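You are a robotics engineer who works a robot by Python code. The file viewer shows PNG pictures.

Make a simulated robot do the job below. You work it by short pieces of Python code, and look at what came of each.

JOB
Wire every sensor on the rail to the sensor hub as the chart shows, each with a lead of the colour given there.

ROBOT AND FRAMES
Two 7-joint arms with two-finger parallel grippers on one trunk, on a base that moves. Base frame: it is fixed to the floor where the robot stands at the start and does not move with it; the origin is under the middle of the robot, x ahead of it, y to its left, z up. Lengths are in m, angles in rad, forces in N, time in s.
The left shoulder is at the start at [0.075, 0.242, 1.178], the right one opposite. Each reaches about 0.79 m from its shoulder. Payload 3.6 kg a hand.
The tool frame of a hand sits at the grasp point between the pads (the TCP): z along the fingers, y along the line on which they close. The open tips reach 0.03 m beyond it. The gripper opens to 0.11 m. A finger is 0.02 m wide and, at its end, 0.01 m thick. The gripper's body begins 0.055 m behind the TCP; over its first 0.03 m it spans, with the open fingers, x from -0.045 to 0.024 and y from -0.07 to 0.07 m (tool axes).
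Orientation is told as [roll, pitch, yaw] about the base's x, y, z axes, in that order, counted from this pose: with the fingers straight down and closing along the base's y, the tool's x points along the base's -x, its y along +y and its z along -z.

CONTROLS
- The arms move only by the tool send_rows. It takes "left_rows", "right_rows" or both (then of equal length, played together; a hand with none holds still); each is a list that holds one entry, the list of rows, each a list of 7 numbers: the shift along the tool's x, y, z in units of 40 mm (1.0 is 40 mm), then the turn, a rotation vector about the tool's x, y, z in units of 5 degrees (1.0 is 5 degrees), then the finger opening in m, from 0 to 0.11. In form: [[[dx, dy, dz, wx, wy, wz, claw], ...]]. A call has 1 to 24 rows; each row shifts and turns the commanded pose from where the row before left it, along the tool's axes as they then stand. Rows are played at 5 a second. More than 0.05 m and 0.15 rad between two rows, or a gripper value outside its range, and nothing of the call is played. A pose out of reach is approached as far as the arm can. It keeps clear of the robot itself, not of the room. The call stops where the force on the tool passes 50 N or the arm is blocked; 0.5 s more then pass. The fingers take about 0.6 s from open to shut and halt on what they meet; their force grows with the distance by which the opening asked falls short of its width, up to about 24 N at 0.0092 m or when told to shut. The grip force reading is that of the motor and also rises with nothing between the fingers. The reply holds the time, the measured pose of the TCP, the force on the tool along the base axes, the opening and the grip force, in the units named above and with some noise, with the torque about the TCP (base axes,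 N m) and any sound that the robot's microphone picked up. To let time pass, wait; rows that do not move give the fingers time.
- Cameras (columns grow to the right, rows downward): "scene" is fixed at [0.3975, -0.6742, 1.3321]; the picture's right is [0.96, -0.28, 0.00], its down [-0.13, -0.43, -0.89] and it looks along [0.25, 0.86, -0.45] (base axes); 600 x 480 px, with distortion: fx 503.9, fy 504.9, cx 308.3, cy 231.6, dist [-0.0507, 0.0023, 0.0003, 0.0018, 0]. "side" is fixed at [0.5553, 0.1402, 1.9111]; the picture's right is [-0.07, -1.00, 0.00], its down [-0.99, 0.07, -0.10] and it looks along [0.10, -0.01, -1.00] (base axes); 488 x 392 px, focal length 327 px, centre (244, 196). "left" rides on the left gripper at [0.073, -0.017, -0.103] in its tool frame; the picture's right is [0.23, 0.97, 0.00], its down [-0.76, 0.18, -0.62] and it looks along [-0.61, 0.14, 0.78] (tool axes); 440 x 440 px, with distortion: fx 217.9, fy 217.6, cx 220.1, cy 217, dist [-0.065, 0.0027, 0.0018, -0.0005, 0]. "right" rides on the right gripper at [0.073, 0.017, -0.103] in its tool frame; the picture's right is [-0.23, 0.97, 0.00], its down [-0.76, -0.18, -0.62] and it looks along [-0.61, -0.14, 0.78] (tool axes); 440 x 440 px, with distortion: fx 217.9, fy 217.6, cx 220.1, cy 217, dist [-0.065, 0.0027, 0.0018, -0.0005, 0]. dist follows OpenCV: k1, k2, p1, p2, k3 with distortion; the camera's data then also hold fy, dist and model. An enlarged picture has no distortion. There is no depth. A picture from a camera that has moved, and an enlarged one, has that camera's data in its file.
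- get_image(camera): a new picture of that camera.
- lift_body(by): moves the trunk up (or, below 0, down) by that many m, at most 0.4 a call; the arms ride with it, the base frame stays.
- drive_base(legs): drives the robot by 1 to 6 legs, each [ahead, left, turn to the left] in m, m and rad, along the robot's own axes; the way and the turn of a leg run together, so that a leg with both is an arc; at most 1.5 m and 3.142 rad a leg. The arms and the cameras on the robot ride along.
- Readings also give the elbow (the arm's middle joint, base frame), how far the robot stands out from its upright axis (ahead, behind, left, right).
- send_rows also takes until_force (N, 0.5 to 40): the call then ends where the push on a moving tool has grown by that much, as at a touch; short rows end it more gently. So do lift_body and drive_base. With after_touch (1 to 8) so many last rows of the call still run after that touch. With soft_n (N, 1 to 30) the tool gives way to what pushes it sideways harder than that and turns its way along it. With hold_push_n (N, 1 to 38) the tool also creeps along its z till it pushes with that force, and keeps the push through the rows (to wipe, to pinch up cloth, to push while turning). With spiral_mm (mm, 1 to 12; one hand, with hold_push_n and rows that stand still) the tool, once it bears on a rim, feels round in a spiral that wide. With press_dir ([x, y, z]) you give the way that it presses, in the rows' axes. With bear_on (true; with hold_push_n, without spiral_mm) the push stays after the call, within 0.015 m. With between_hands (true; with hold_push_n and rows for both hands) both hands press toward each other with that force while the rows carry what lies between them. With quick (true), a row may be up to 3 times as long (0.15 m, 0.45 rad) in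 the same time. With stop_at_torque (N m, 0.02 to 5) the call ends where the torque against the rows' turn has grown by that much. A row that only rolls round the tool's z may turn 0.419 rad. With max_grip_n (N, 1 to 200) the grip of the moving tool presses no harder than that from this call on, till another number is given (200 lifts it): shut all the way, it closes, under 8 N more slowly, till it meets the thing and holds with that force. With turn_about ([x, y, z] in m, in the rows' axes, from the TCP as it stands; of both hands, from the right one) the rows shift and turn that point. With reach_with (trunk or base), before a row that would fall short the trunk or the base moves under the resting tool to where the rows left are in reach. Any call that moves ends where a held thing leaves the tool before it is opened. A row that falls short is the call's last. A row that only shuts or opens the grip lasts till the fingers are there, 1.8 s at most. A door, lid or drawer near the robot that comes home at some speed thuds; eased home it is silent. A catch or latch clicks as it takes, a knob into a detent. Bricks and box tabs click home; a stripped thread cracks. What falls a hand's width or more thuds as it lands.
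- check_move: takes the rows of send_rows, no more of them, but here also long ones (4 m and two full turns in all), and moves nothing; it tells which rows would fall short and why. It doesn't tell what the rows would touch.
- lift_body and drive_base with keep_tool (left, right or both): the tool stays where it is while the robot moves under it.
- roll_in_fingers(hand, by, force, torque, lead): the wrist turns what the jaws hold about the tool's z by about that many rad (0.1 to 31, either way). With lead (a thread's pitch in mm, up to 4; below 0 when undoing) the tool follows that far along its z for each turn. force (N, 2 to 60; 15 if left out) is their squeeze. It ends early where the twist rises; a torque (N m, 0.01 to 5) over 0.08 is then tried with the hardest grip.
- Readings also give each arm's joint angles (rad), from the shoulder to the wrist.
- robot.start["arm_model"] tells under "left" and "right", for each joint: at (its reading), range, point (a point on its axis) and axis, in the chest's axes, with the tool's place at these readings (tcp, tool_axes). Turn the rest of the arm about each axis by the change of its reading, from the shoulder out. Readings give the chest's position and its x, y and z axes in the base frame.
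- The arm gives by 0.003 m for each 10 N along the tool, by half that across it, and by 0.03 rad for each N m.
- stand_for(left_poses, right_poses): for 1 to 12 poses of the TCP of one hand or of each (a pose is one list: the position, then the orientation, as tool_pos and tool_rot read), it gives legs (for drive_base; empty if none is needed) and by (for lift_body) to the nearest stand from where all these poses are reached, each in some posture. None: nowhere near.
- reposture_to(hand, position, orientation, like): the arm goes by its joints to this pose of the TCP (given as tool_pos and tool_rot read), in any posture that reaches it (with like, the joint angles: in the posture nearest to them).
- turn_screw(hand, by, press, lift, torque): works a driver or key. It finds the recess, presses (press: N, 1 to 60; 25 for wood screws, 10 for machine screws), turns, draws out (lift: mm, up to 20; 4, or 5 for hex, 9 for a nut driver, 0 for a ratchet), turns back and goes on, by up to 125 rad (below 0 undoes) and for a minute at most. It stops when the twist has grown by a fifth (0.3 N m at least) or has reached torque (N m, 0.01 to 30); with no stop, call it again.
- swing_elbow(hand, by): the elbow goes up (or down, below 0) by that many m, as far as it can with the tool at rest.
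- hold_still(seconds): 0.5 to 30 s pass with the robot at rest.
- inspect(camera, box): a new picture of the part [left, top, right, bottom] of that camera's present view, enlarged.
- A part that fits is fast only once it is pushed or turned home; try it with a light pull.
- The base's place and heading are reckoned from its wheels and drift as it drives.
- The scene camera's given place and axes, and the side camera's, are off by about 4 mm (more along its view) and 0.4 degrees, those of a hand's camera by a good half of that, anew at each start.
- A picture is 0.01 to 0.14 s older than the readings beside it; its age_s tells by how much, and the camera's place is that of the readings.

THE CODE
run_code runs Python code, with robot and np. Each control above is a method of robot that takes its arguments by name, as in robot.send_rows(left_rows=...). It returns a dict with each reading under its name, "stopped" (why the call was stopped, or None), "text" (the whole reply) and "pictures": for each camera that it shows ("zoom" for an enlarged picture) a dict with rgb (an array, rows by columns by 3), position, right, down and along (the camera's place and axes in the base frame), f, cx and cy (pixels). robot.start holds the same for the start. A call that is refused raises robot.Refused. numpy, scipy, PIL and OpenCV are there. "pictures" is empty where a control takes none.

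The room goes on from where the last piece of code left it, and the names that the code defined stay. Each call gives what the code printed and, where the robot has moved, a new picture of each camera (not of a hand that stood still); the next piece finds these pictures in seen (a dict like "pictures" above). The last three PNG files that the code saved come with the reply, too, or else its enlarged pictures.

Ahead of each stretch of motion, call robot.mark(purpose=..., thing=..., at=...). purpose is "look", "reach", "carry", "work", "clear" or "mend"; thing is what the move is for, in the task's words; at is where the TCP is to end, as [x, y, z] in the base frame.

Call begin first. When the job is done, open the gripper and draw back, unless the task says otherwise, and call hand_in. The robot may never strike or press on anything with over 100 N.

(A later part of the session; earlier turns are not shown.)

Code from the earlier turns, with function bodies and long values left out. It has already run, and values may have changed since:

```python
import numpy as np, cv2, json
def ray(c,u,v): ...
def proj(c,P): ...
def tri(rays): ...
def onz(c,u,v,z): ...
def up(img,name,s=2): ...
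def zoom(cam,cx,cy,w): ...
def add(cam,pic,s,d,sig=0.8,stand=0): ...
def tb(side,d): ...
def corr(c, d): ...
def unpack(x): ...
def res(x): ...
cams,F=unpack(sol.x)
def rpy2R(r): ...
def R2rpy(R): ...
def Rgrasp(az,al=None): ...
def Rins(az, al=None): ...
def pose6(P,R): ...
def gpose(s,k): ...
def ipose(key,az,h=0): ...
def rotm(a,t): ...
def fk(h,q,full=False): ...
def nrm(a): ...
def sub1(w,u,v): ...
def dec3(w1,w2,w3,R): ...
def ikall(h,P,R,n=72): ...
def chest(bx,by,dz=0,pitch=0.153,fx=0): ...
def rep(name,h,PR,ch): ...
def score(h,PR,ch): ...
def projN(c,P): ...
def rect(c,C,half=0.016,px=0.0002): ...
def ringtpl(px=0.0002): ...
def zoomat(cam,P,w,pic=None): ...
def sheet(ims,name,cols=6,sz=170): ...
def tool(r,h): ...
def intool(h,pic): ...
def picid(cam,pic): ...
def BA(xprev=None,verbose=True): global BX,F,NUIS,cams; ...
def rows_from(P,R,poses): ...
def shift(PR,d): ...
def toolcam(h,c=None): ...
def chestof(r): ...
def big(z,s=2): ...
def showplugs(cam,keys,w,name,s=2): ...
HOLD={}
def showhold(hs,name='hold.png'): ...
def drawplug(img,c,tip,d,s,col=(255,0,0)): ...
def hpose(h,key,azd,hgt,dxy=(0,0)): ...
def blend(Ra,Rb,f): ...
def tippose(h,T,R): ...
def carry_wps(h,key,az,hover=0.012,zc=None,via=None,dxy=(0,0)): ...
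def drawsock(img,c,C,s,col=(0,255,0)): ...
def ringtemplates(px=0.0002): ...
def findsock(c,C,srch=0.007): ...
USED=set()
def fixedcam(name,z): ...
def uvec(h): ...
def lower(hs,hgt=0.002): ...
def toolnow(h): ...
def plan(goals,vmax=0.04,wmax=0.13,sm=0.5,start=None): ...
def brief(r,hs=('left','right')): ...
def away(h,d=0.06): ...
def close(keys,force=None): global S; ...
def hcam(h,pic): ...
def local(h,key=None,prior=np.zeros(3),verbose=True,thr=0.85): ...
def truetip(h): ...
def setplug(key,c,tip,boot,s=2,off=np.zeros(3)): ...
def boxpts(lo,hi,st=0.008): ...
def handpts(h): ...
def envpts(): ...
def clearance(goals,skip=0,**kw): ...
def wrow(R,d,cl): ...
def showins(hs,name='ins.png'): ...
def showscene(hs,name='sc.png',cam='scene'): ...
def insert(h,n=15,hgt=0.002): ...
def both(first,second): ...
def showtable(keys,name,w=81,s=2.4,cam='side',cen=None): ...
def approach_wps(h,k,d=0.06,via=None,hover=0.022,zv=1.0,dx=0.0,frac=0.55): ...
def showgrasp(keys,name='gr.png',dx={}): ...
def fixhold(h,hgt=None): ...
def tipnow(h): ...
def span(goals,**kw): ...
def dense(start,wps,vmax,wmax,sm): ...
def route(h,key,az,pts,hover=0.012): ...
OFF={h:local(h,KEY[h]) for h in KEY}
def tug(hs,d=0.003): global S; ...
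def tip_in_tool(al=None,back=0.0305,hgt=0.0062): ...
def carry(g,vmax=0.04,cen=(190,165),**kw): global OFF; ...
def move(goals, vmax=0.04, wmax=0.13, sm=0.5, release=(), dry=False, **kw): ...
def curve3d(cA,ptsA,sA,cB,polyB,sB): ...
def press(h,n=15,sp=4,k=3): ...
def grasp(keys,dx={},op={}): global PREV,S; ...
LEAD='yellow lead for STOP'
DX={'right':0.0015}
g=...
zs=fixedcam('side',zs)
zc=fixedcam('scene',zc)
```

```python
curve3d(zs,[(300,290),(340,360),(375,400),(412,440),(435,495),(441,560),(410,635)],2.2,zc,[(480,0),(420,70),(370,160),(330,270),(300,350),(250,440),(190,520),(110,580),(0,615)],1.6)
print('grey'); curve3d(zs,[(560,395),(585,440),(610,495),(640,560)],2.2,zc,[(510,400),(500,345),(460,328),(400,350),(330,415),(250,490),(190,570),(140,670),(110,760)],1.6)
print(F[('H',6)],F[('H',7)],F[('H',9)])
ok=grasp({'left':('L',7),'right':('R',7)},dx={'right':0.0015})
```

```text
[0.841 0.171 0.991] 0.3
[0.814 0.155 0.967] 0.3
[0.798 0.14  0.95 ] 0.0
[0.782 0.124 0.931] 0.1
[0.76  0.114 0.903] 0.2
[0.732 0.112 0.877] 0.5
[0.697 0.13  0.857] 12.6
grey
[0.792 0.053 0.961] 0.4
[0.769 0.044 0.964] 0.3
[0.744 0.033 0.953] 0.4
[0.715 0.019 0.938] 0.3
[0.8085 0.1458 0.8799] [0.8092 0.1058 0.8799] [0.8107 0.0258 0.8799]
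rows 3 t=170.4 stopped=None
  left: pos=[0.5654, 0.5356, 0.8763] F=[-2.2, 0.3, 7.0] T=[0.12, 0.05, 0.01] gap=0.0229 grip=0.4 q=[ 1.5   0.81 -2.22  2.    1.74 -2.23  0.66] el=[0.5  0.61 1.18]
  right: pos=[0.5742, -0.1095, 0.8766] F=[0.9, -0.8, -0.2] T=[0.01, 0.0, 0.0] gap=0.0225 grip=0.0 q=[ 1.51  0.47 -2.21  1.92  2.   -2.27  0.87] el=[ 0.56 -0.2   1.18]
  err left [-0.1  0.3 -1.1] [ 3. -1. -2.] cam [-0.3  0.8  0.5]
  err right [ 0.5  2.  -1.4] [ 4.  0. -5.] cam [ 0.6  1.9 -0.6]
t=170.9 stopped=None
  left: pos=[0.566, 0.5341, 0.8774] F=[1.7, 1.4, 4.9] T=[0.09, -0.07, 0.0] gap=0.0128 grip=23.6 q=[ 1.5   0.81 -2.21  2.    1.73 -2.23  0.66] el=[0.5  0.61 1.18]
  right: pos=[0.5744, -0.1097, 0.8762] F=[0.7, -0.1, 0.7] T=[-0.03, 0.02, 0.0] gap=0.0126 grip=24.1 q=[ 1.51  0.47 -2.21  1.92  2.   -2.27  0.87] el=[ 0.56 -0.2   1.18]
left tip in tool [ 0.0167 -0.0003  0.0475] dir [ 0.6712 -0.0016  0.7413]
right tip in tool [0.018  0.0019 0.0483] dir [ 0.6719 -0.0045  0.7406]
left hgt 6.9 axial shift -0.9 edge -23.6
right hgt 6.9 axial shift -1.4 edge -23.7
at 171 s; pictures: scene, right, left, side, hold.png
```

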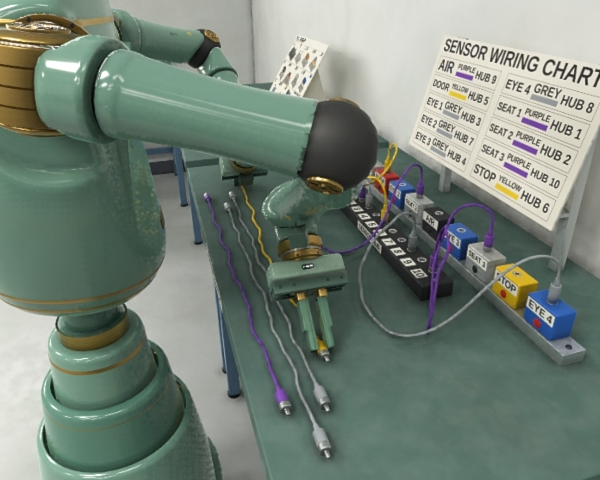

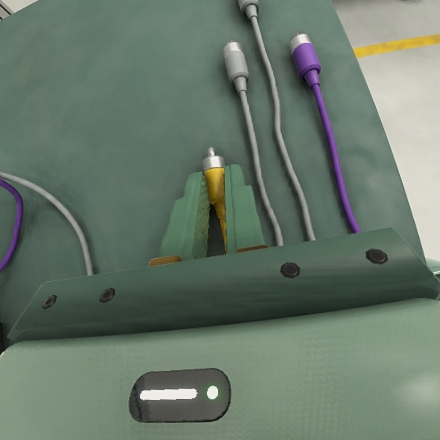

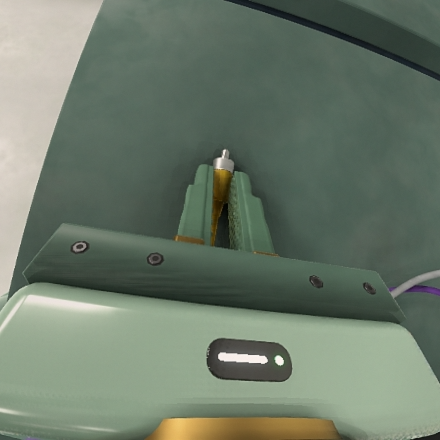

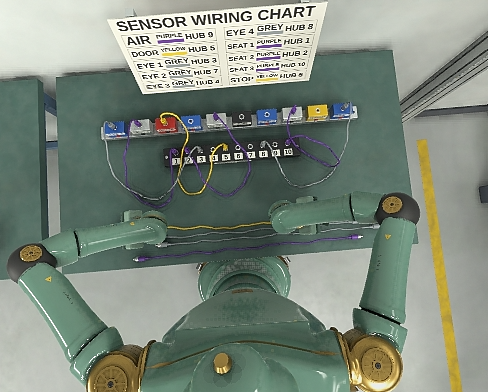

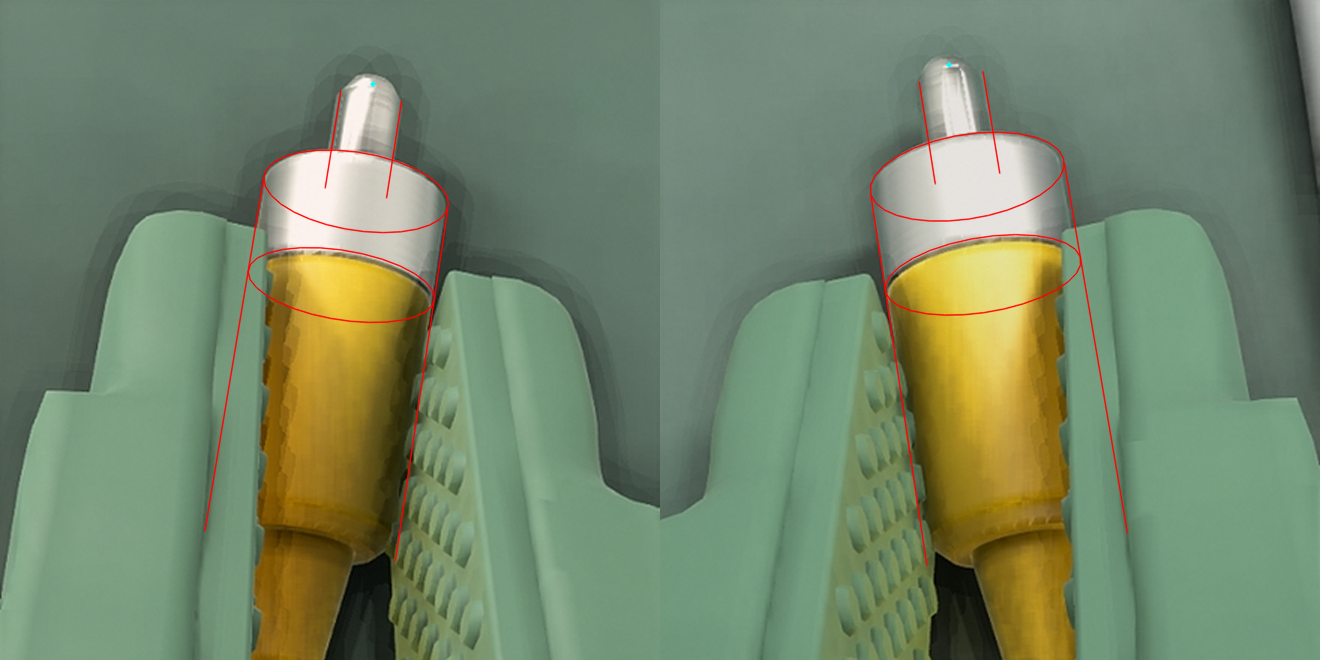

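```python
HOLD['left'][0]=HOLD['left'][0]-0.0003*uvec('left'); HOLD['right'][0]=HOLD['right'][0]-0.0004*uvec('right')
AZ={'left':-10,'right':12}; KEY={'left':('H',6),'right':('S',9)}
TL,TR=tipnow('left'),tipnow('right'); SL,SR=F[KEY['left']],F[KEY['right']]
g={'left':route('left',KEY['left'],AZ['left'],[(TL+[0.003,-0.015,0.035],0.03),([0.59,0.44,0.905],0.3),([0.635,0.24,0.905],0.75),([0.70,0.165,0.90],0.97),(SL+[-0.04,0.008,0.016],1)]),
   'right':route('right',KEY['right'],AZ['right'],[(TR+[0.003,0.008,0.035],0.03),([0.60,-0.135,0.905],0.4,4),([0.665,-0.12,0.92],0.78,3.5),([0.77,-0.115,0.955],1),(SR+[-0.025,0,0.03],1)])}
clearance(g,vmax=0.037); span(g,vmax=0.037)
carry(g,0.037,(270,165))
```

```text
hands [230, 224, 224, 227, 231, 236, 244, 252, 261, 249, 234, 219, 205, 193, 185, 174, 164, 158, 153, 147, 144]
left env [145, 148, 144, 143, 146, 151, 144, 139, 135, 131, 127, 123, 119, 109, 96, 83, 68, 46, 32, 30, 29]
left plugs [176, 175, 171, 164, 159, 157, 157, 159, 163, 160, 155, 151, 145, 136, 123, 105, 85, 55, 23, 12, 12]
left table [16, 36, 42, 46, 51, 56, 58, 60, 62, 64, 65, 66, 68, 68, 67, 67, 66, 64, 62, 60, 59]
right env [116, 122, 127, 135, 144, 155, 153, 147, 141, 136, 131, 125, 116, 105, 100, 98, 99, 75, 50, 37, 30]
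right plugs [154, 153, 154, 157, 164, 172, 181, 189, 187, 180, 173, 165, 153, 132, 114, 104, 94, 82, 62, 50, 44]
right table [17, 35, 40, 45, 49, 55, 60, 65, 70, 73, 77, 81, 86, 96, 107, 117, 120, 118, 113, 102, 96]
span0 0.638 [0.626, 0.603, 0.575, 0.548, 0.521, 0.494, 0.469, 0.446, 0.423, 0.401, 0.38, 0.359, 0.339, 0.325, 0.315, 0.306, 0.298, 0.292, 0.286, 0.28, 0.277]
rows 21 t=175.6 stopped=None
  left: pos=[0.788, 0.1487, 0.9359] F=[0.4, 0.2, -0.2] T=[-0.01, 0.0, 0.02] gap=0.0127 grip=23.8 q=[ 1.38  0.21 -1.72  1.51  0.92 -1.36  1.81] el=[0.57 0.44 1.14]
  right: pos=[0.8842, -0.1141, 0.9747] F=[-1.3, 0.7, 0.8] T=[-0.01, 0.02, 0.03] gap=0.0126 grip=23.3 q=[ 1.42  0.78 -1.57  1.38  1.23 -0.83  0.84] el=[ 0.52 -0.28  1.18]
  err left [-0.5 -0.6 -1.5] [-1. -1.  3.] cam [-0.5  1.1 -1.8]
  err right [2.8 2.7 0.4] [-4.  3.  7.] cam [ 1.9  2.5 -0.1]
left [(('H', 4), 0.97), (('H', 6), 0.98), (('H', 7), 0.95), (('H', 9), 0.95)] 
   off [-0.3  0.4 -1.3  0.4  0.  -0.1] +- [0.2 0.1 0.1] res 0.2 true tip-socket [-0.7  0.2  9.2]
right [(('S', 7), 0.93), (('S', 9), 0.98)] 
   off [-0.4  0.1 -1.1 -0.1  0.  -0.2] +- [0.4 0.1 0.3] res 0.1 true tip-socket [ 2.1  2.7 11.1]
at 176 s; pictures: scene, right, left, side, ins.png, sc.png, sd.png
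```

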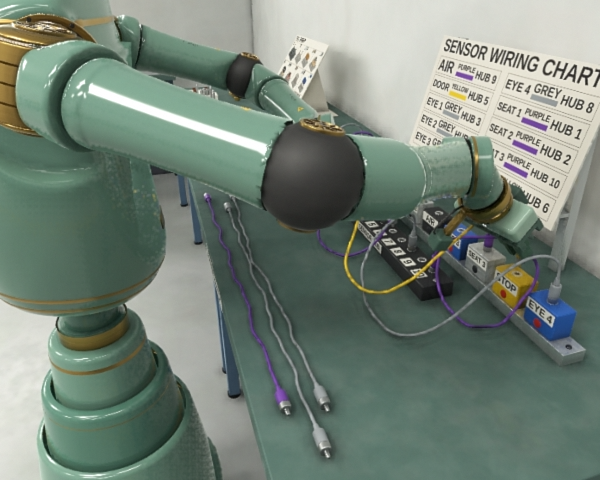

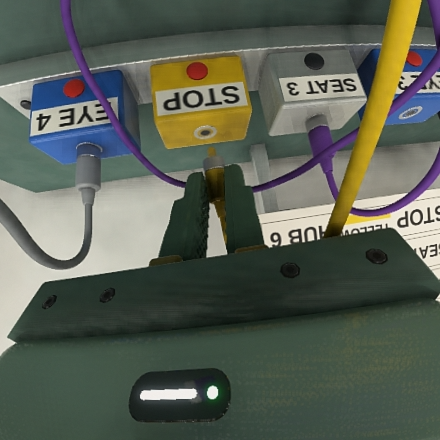

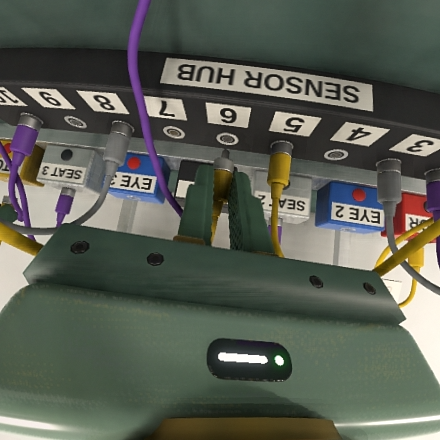

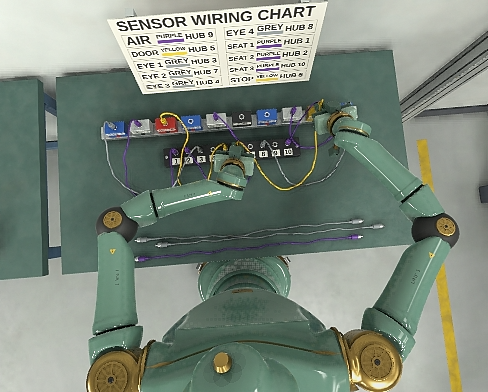

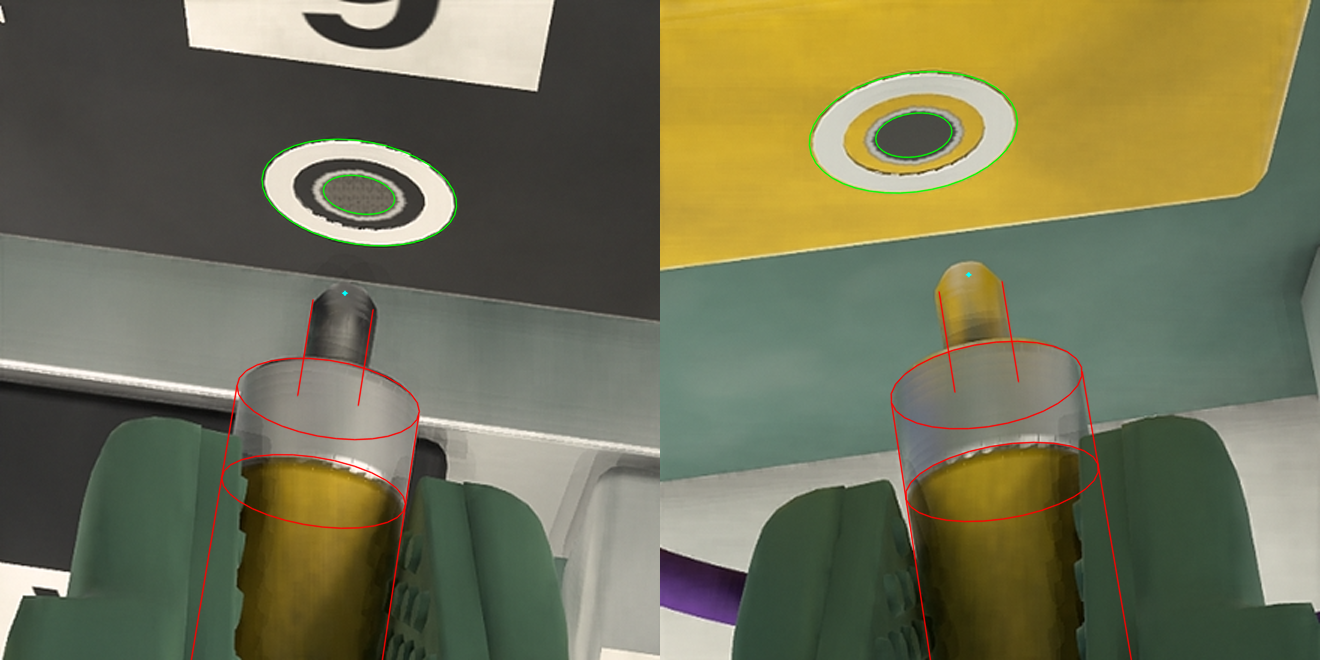

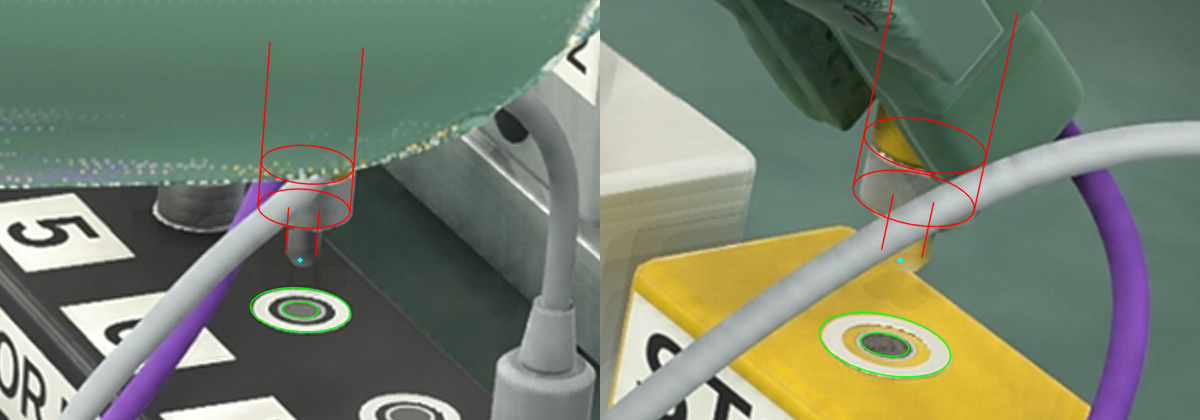

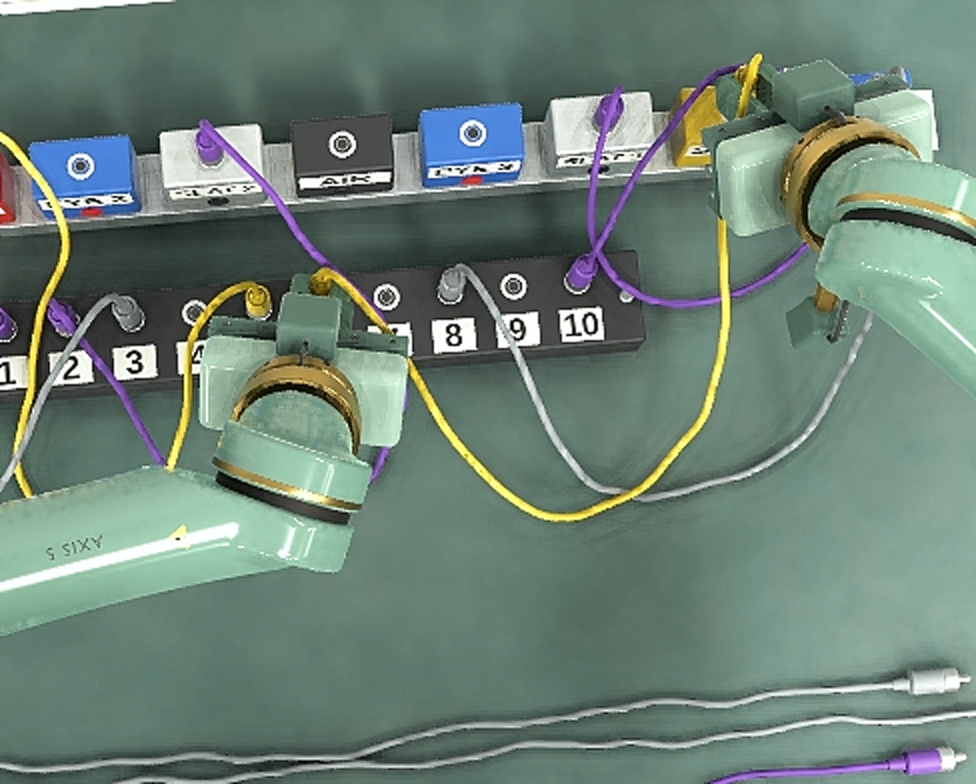

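```python
HOLD['right'][0]=HOLD['right'][0]-0.0005*uvec('right')
ok=insert('left'); print(ok)
OFF['right']=local('right',KEY['right'],OFF['right'])
z=zoom('right',215,165,170); up(z['rgb'],'r.png',2)
z=zoom('scene',505,275,130); up(z['rgb'],'sc.png',1.6)
```

```text
rows 2 t=176.3 stopped=None
  left: pos=[0.7893, 0.1498, 0.9265] F=[0.1, -0.8, -0.8] T=[-0.02, 0.0, 0.01] gap=0.0127 grip=24.5 q=[ 1.36  0.2  -1.72  1.49  0.9  -1.34  1.8 ] el=[0.57 0.44 1.14]
  err left [ 0.6  0.9 -2.2] [-1. -0.  4.] cam [ 2.5  2.3 -1.6]
  before press [ 1.   1.2 -0.1]
t=179.9 stopped=stopped in row 3 (left hand): it sank and bears again, or is held from two sides; the commanded pose is now the measured one
  left: pos=[0.7873, 0.1491, 0.9165] F=[-3.1, 1.2, -0.1] T=[0.02, 0.12, -0.01] gap=0.0127 grip=23.5 q=[ 1.33  0.2  -1.73  1.48  0.82 -1.32  1.82] el=[0.57 0.44 1.13]
  the left tool went since the first touch: [-0.0009, 0.0, -0.0068]
  heard: snap
   left tip-socket [ 0.3  0.  -9.5]
True
right [(('S', 7), 0.93), (('S', 9), 0.98)] 
   off [-0.2  1.3 -1.2  0.2 -0.  -0.4] +- [0.4 0.1 0.3] res 0.1 true tip-socket [ 1.8  3.  11.4]
at 180 s; pictures: scene, left, side, r.png, sc.png
```

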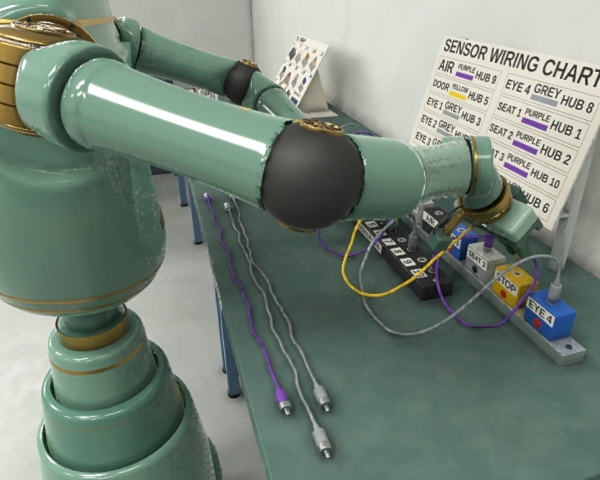

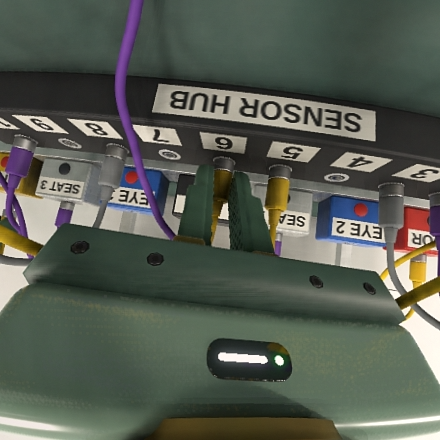

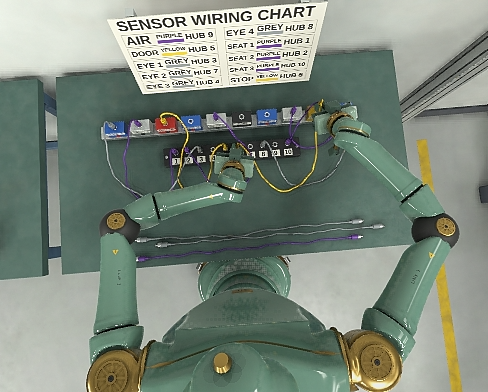

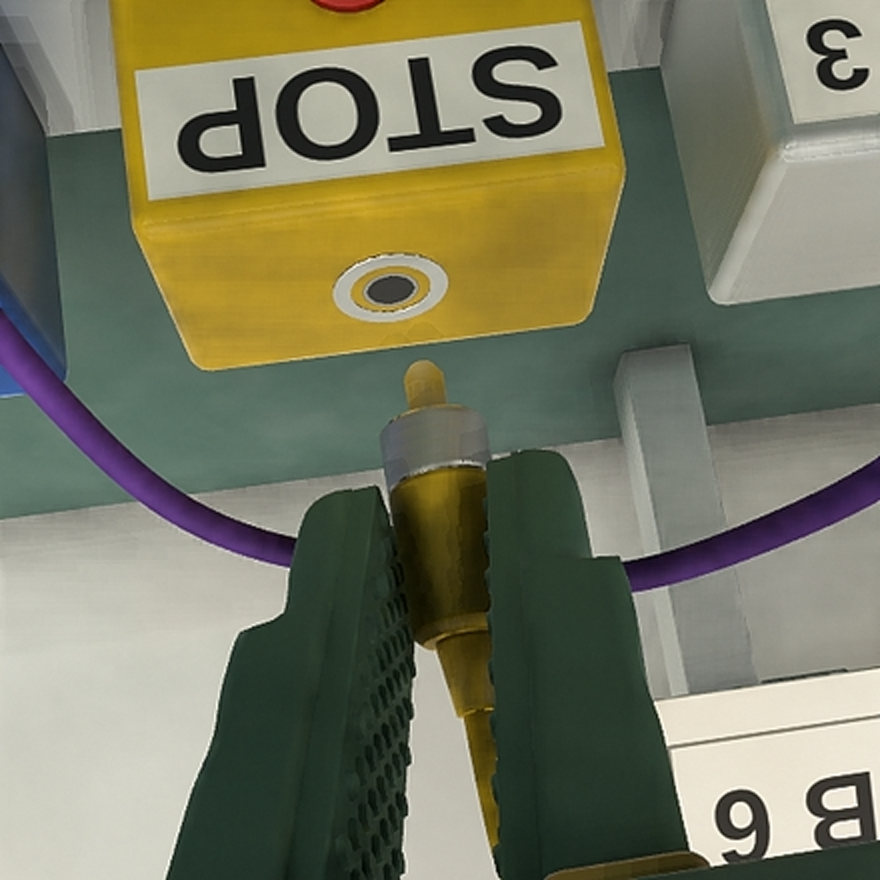

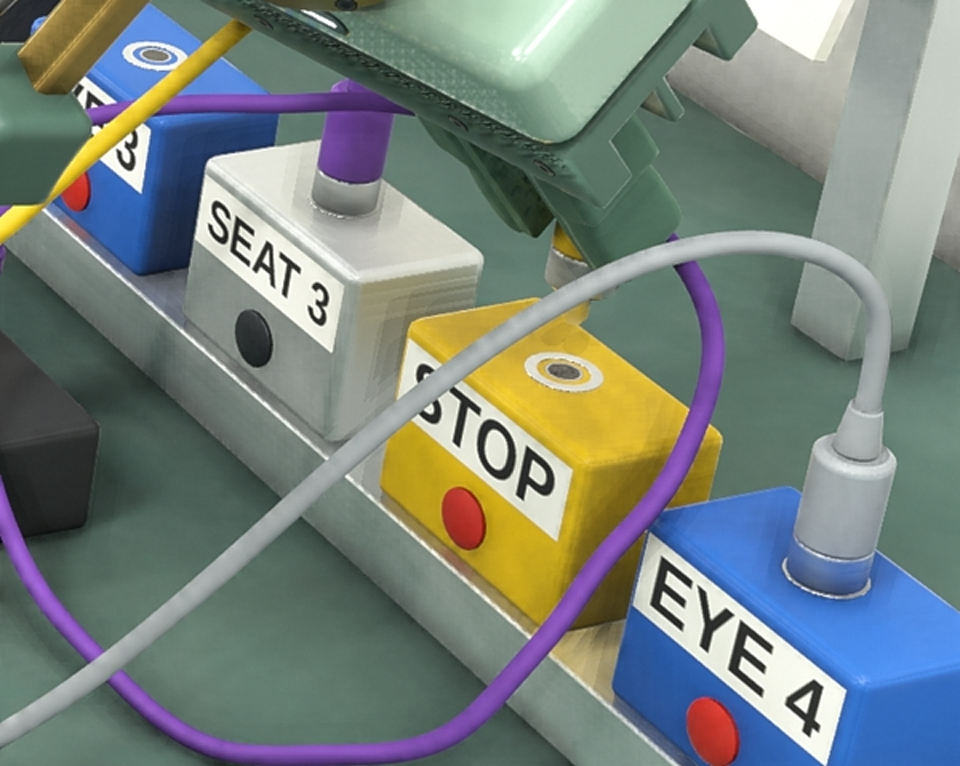

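```python
ok2=insert('right'); print(ok2)
if ok and ok2: tug(['left','right'])
showins(['left','right'])
cR=showtable([('R',k) for k in range(8,11)],'R.png')
cL=showtable([('L',k) for k in range(8,11)],'L.png')
```

```text
rows 2 t=180.8 stopped=None
  right: pos=[0.8817, -0.1151, 0.9659] F=[1.2, 0.0, 0.7] T=[-0.03, 0.02, 0.0] gap=0.0125 grip=23.9 q=[ 1.4   0.78 -1.56  1.38  1.19 -0.81  0.86] el=[ 0.51 -0.28  1.17]
  err right [0.6 3.1 0.5] [ 2. -3. -1.] cam [1.1 3.4 0.3]
  before press [0.8 3.3 2.5]
NOT PRESSED
False
at 181 s; pictures: scene, right, side, ins.png, R.png, L.png
```

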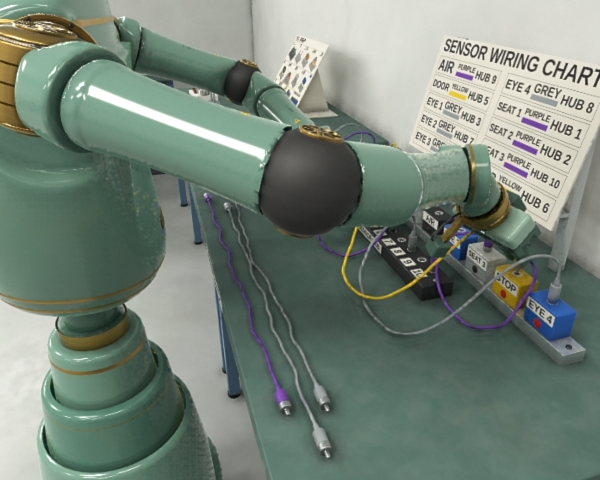

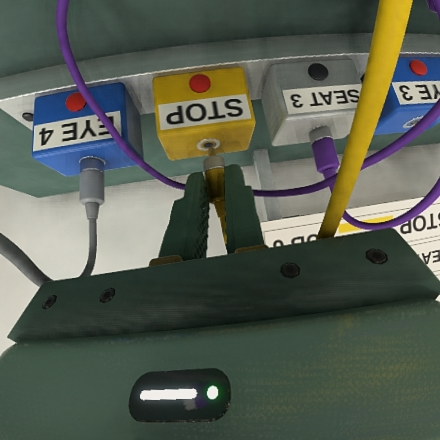

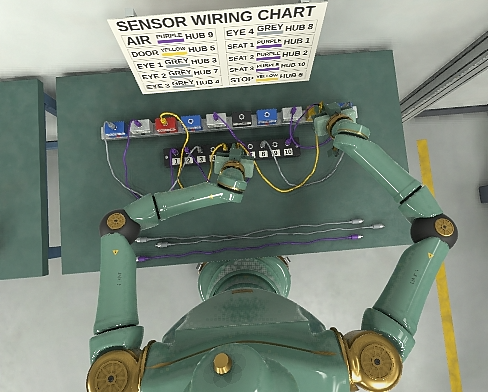

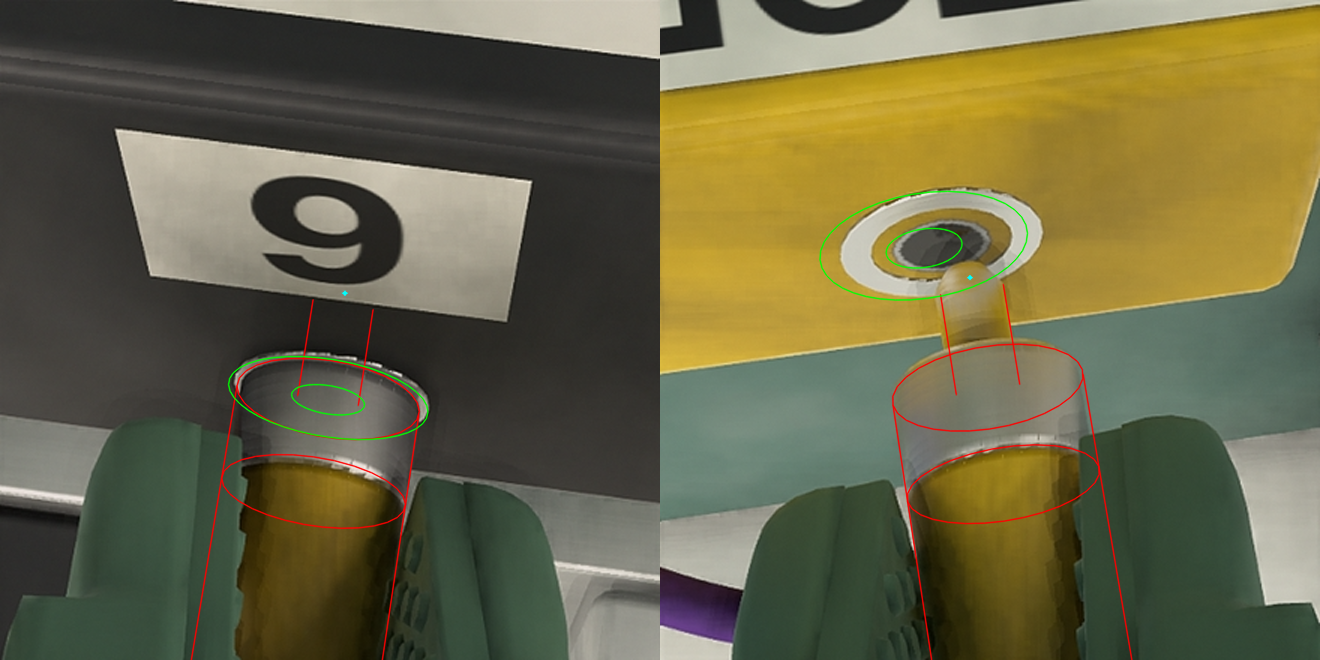

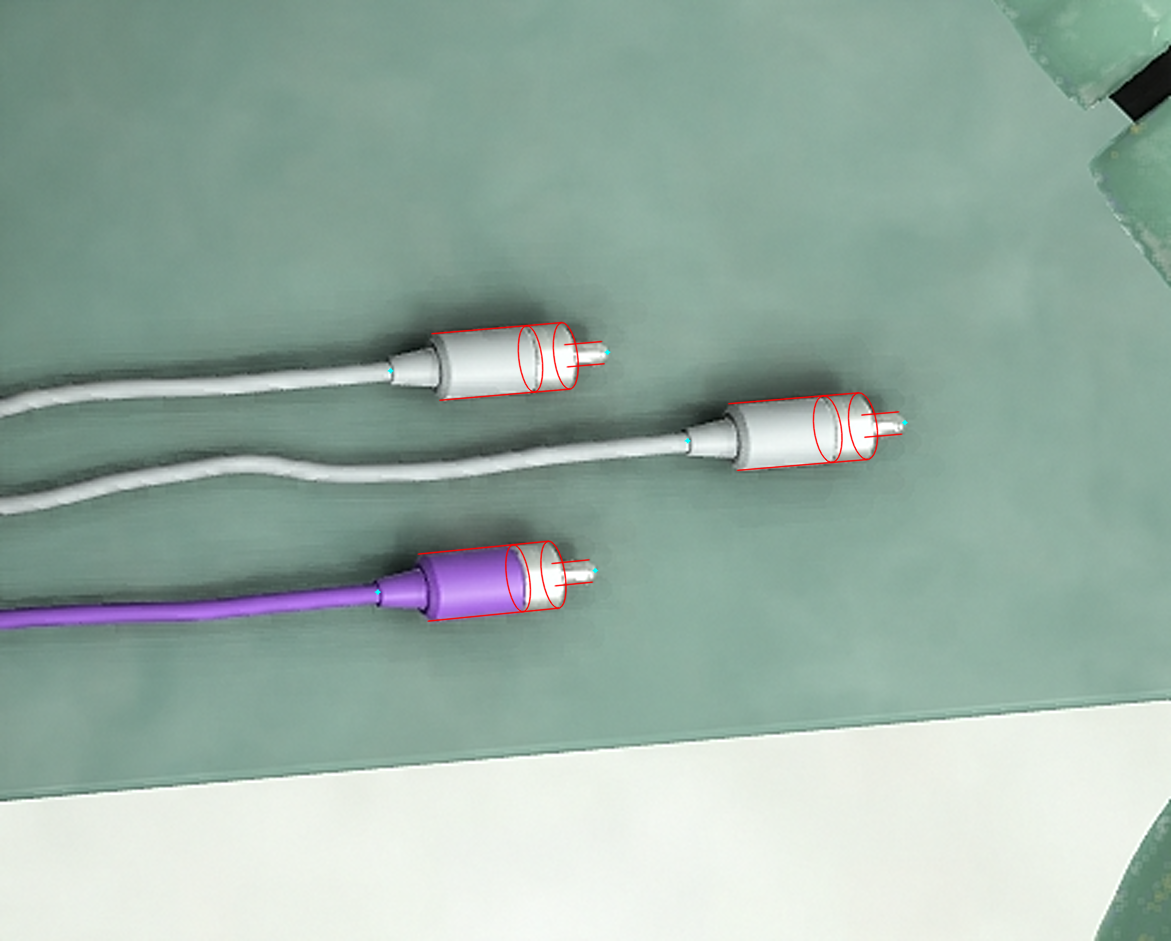

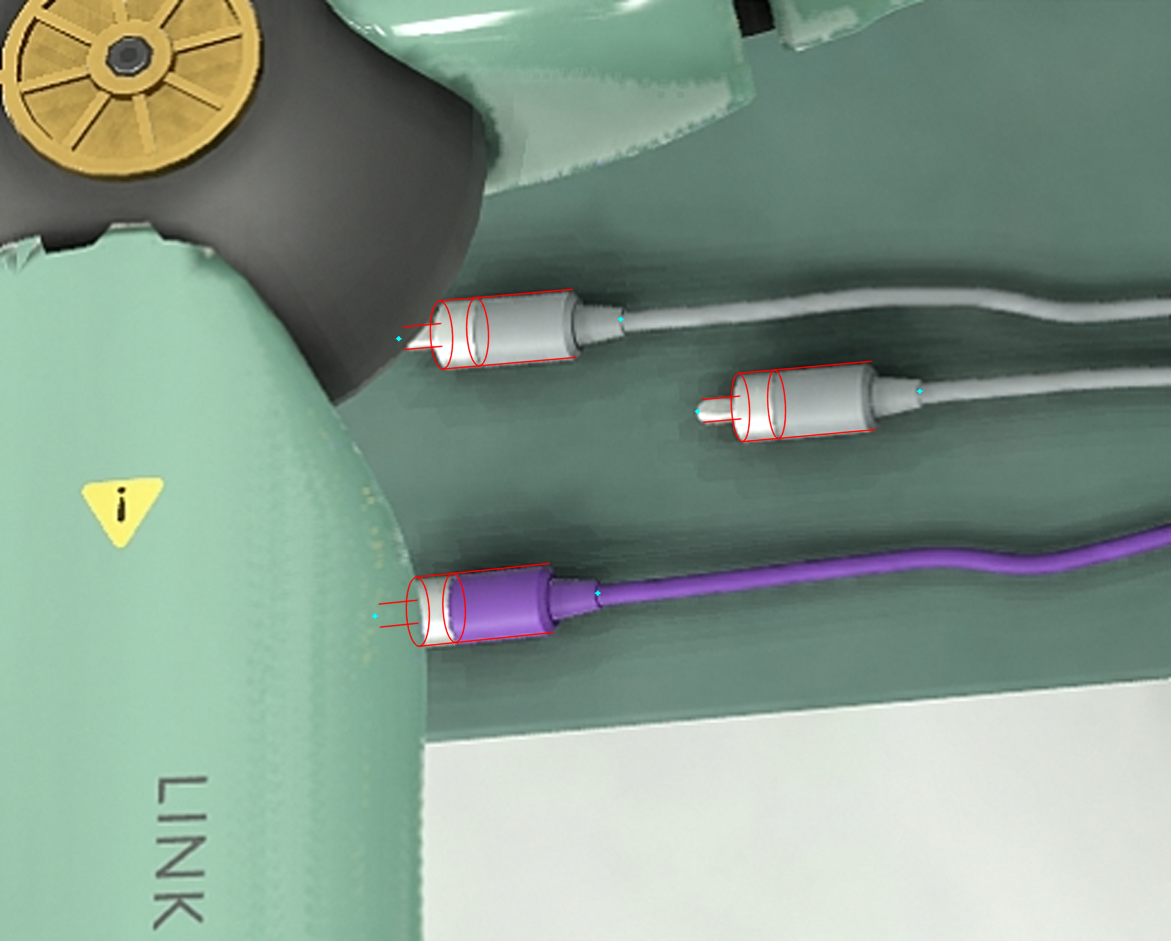

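```python
OFF['right']=local('right',KEY['right'],OFF['right'],thr=0.8)
e=truetip('right')-F[KEY['right']]
S=robot.send_rows(right_rows=[[wrow(toolnow('right')[1],[-e[0],-e[1],-0.0005],0.0)]])
OFF['right']=local('right',KEY['right'],OFF['right'],thr=0.8)
e=truetip('right')-F[KEY['right']]
if np.linalg.norm(e[:2])<0.0022:
    press('right')
    if 'heard: snap' in S['text']: USED.add(KEY['right']); tug(['left','right'])
showins(['left','right'])
```

```text
right [(('S', 9), 0.92)] 
   off [-0.2 -0.1 -1.2 -0.  -0.   0. ] +- [0.9 0.1 0.5] res 0.1 true tip-socket [0.9 1.9 2.5]
right [(('S', 7), 0.83), (('S', 9), 0.92)] 
   off [-0.2  0.  -0.7 -0.4 -0.   0.5] +- [0.4 0.1 0.2] res 0.1 true tip-socket [ 0.1 -0.1  1.8]
t=185.1 stopped=stopped in row 3 (right hand): it sank and bears again, or is held from two sides; the commanded pose is now the measured one
  right: pos=[0.88, -0.1177, 0.9523] F=[-1.4, 0.3, 2.5] T=[0.03, 0.02, 0.01] gap=0.0125 grip=24.3 q=[ 1.35  0.79 -1.55  1.39  1.09 -0.75  0.89] el=[ 0.51 -0.28  1.16]
  the right tool went since the first touch: [-0.0011, -0.0003, -0.0069]
  heard: snap
   right tip-socket [ 0.7 -0.1 -9.6]
t=185.8 stopped=None
  left: pos=[0.7876, 0.1491, 0.9167] F=[-3.2, -0.4, -7.4] T=[0.03, 0.24, 0.01] gap=0.0127 grip=24.0 q=[ 1.33  0.2  -1.73  1.48  0.83 -1.32  1.81] el=[0.57 0.44 1.13]
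  right: pos=[0.8803, -0.1178, 0.9525] F=[-3.2, 1.9, -1.6] T=[0.08, 0.09, 0.06] gap=0.0125 grip=24.0 q=[ 1.35  0.79 -1.55  1.39  1.11 -0.75  0.88] el=[ 0.5  -0.28  1.16]
  rose left [0.3 0.  0.2]
  rose right [ 0.3 -0.1  0.2]
at 186 s; pictures: scene, right, side, ins.png
```

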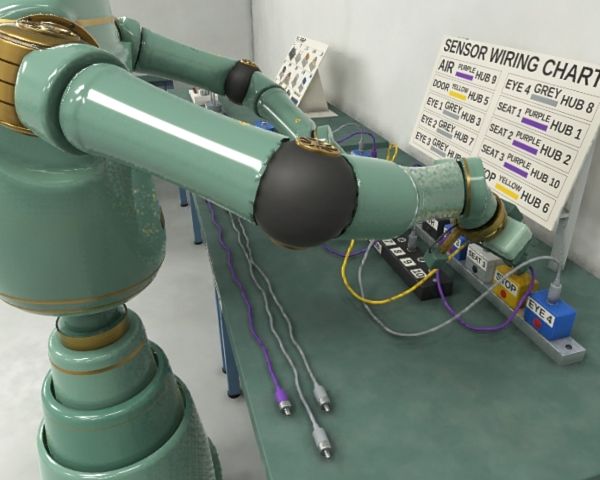

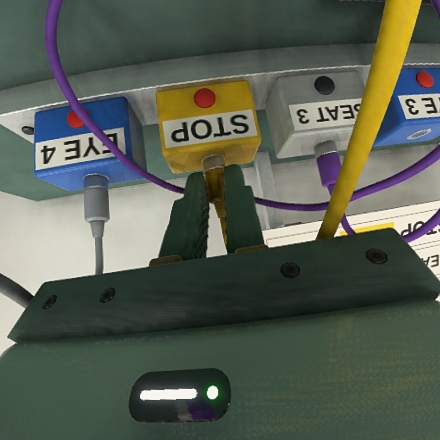

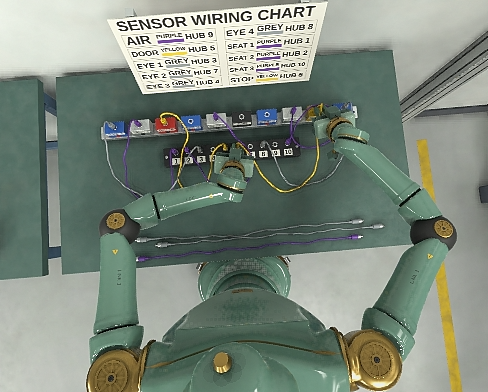

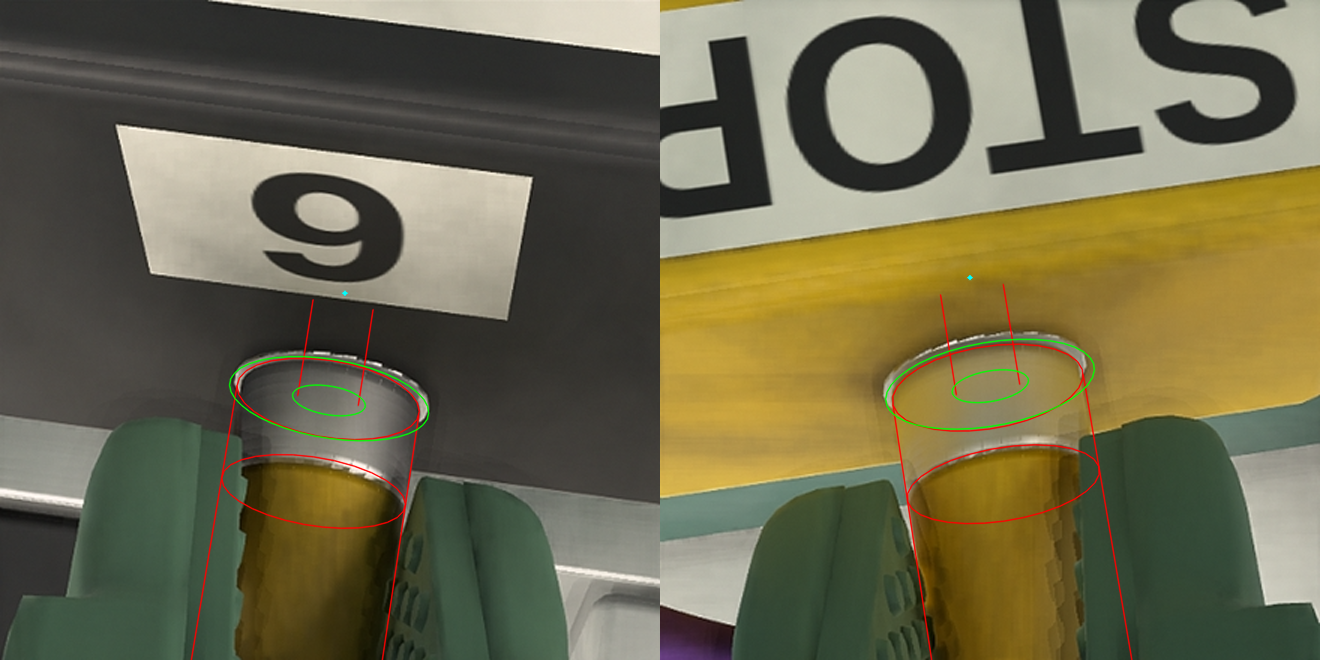

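```python
LEAD='third grey lead'
DX={'right':0.003}
g={'left':approach_wps('left',('L',8),0.08,via=(0.61,0.30),zv=1.0,frac=0.55),'right':approach_wps('right',('R',8),0.08,via=(0.68,-0.16),zv=1.02,frac=0.5,dx=DX['right'])}
clearance(g)
robot.mark(purpose='clear',thing='yellow lead in STOP and hub 6; on to the '+LEAD,at=g['left'][-1][0].tolist())
move(g,release=('left','right'))
cs=showgrasp({'left':('L',8),'right':('R',8)},dx=DX)
zs=zoom('side',245,150,170); up(zs['rgb'],'sd.png',2.2); zs=fixedcam('side',zs)
zc=zoom('scene',410,215,140); up(zc['rgb'],'sc.png',1.6); zc=fixedcam('scene',zc)
```

```text
hands [151, 161, 176, 194, 209, 224, 238, 249, 261, 273, 262, 252, 241, 232, 224, 217, 213, 216, 227, 233]
left env [24, 52, 70, 80, 90, 100, 110, 121, 133, 145, 156, 163, 168, 175, 177, 172, 170, 167, 159, 155]
left plugs [2, 36, 60, 74, 90, 104, 115, 128, 143, 157, 171, 180, 185, 181, 180, 181, 185, 190, 190, 188]
left table [54, 81, 95, 97, 99, 101, 103, 106, 109, 113, 113, 106, 98, 91, 84, 77, 71, 59, 36, 23]
right env [24, 57, 82, 96, 108, 122, 129, 136, 146, 159, 169, 178, 184, 193, 185, 177, 174, 172, 166, 162]
right plugs [2, 39, 66, 83, 101, 119, 136, 151, 168, 186, 201, 209, 207, 207, 203, 202, 204, 206, 202, 200]
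right table [90, 117, 130, 131, 130, 130, 131, 132, 134, 134, 127, 117, 107, 98, 89, 81, 73, 59, 36, 23]
rows 21 t=191.6 stopped=None
  left: pos=[0.5371, 0.4486, 0.9014] F=[0.5, 0.7, 0.3] T=[0.01, 0.0, -0.01] gap=0.0227 grip=0.1 q=[ 1.59  0.54 -2.27  2.11  2.06 -2.31  1.02] el=[0.55 0.54 1.2 ]
  right: pos=[0.5492, -0.1942, 0.8983] F=[-0.2, -0.1, -0.5] T=[-0.03, 0.0, 0.01] gap=0.0224 grip=0.0 q=[ 1.56  0.79 -2.24  2.13  1.85 -2.34  0.82] el=[ 0.51 -0.29  1.19]
  err left [1.9 1.5 1.4] [ 3. -4. -2.] cam [1.7 1.7 1.8]
  err right [-0.4  1.3 -1.7] [-1. -5. -7.] cam [-0.9  0.8 -0.2]
at 192 s; pictures: scene, right, left, side, gr.png, sd.png, sc.png
```

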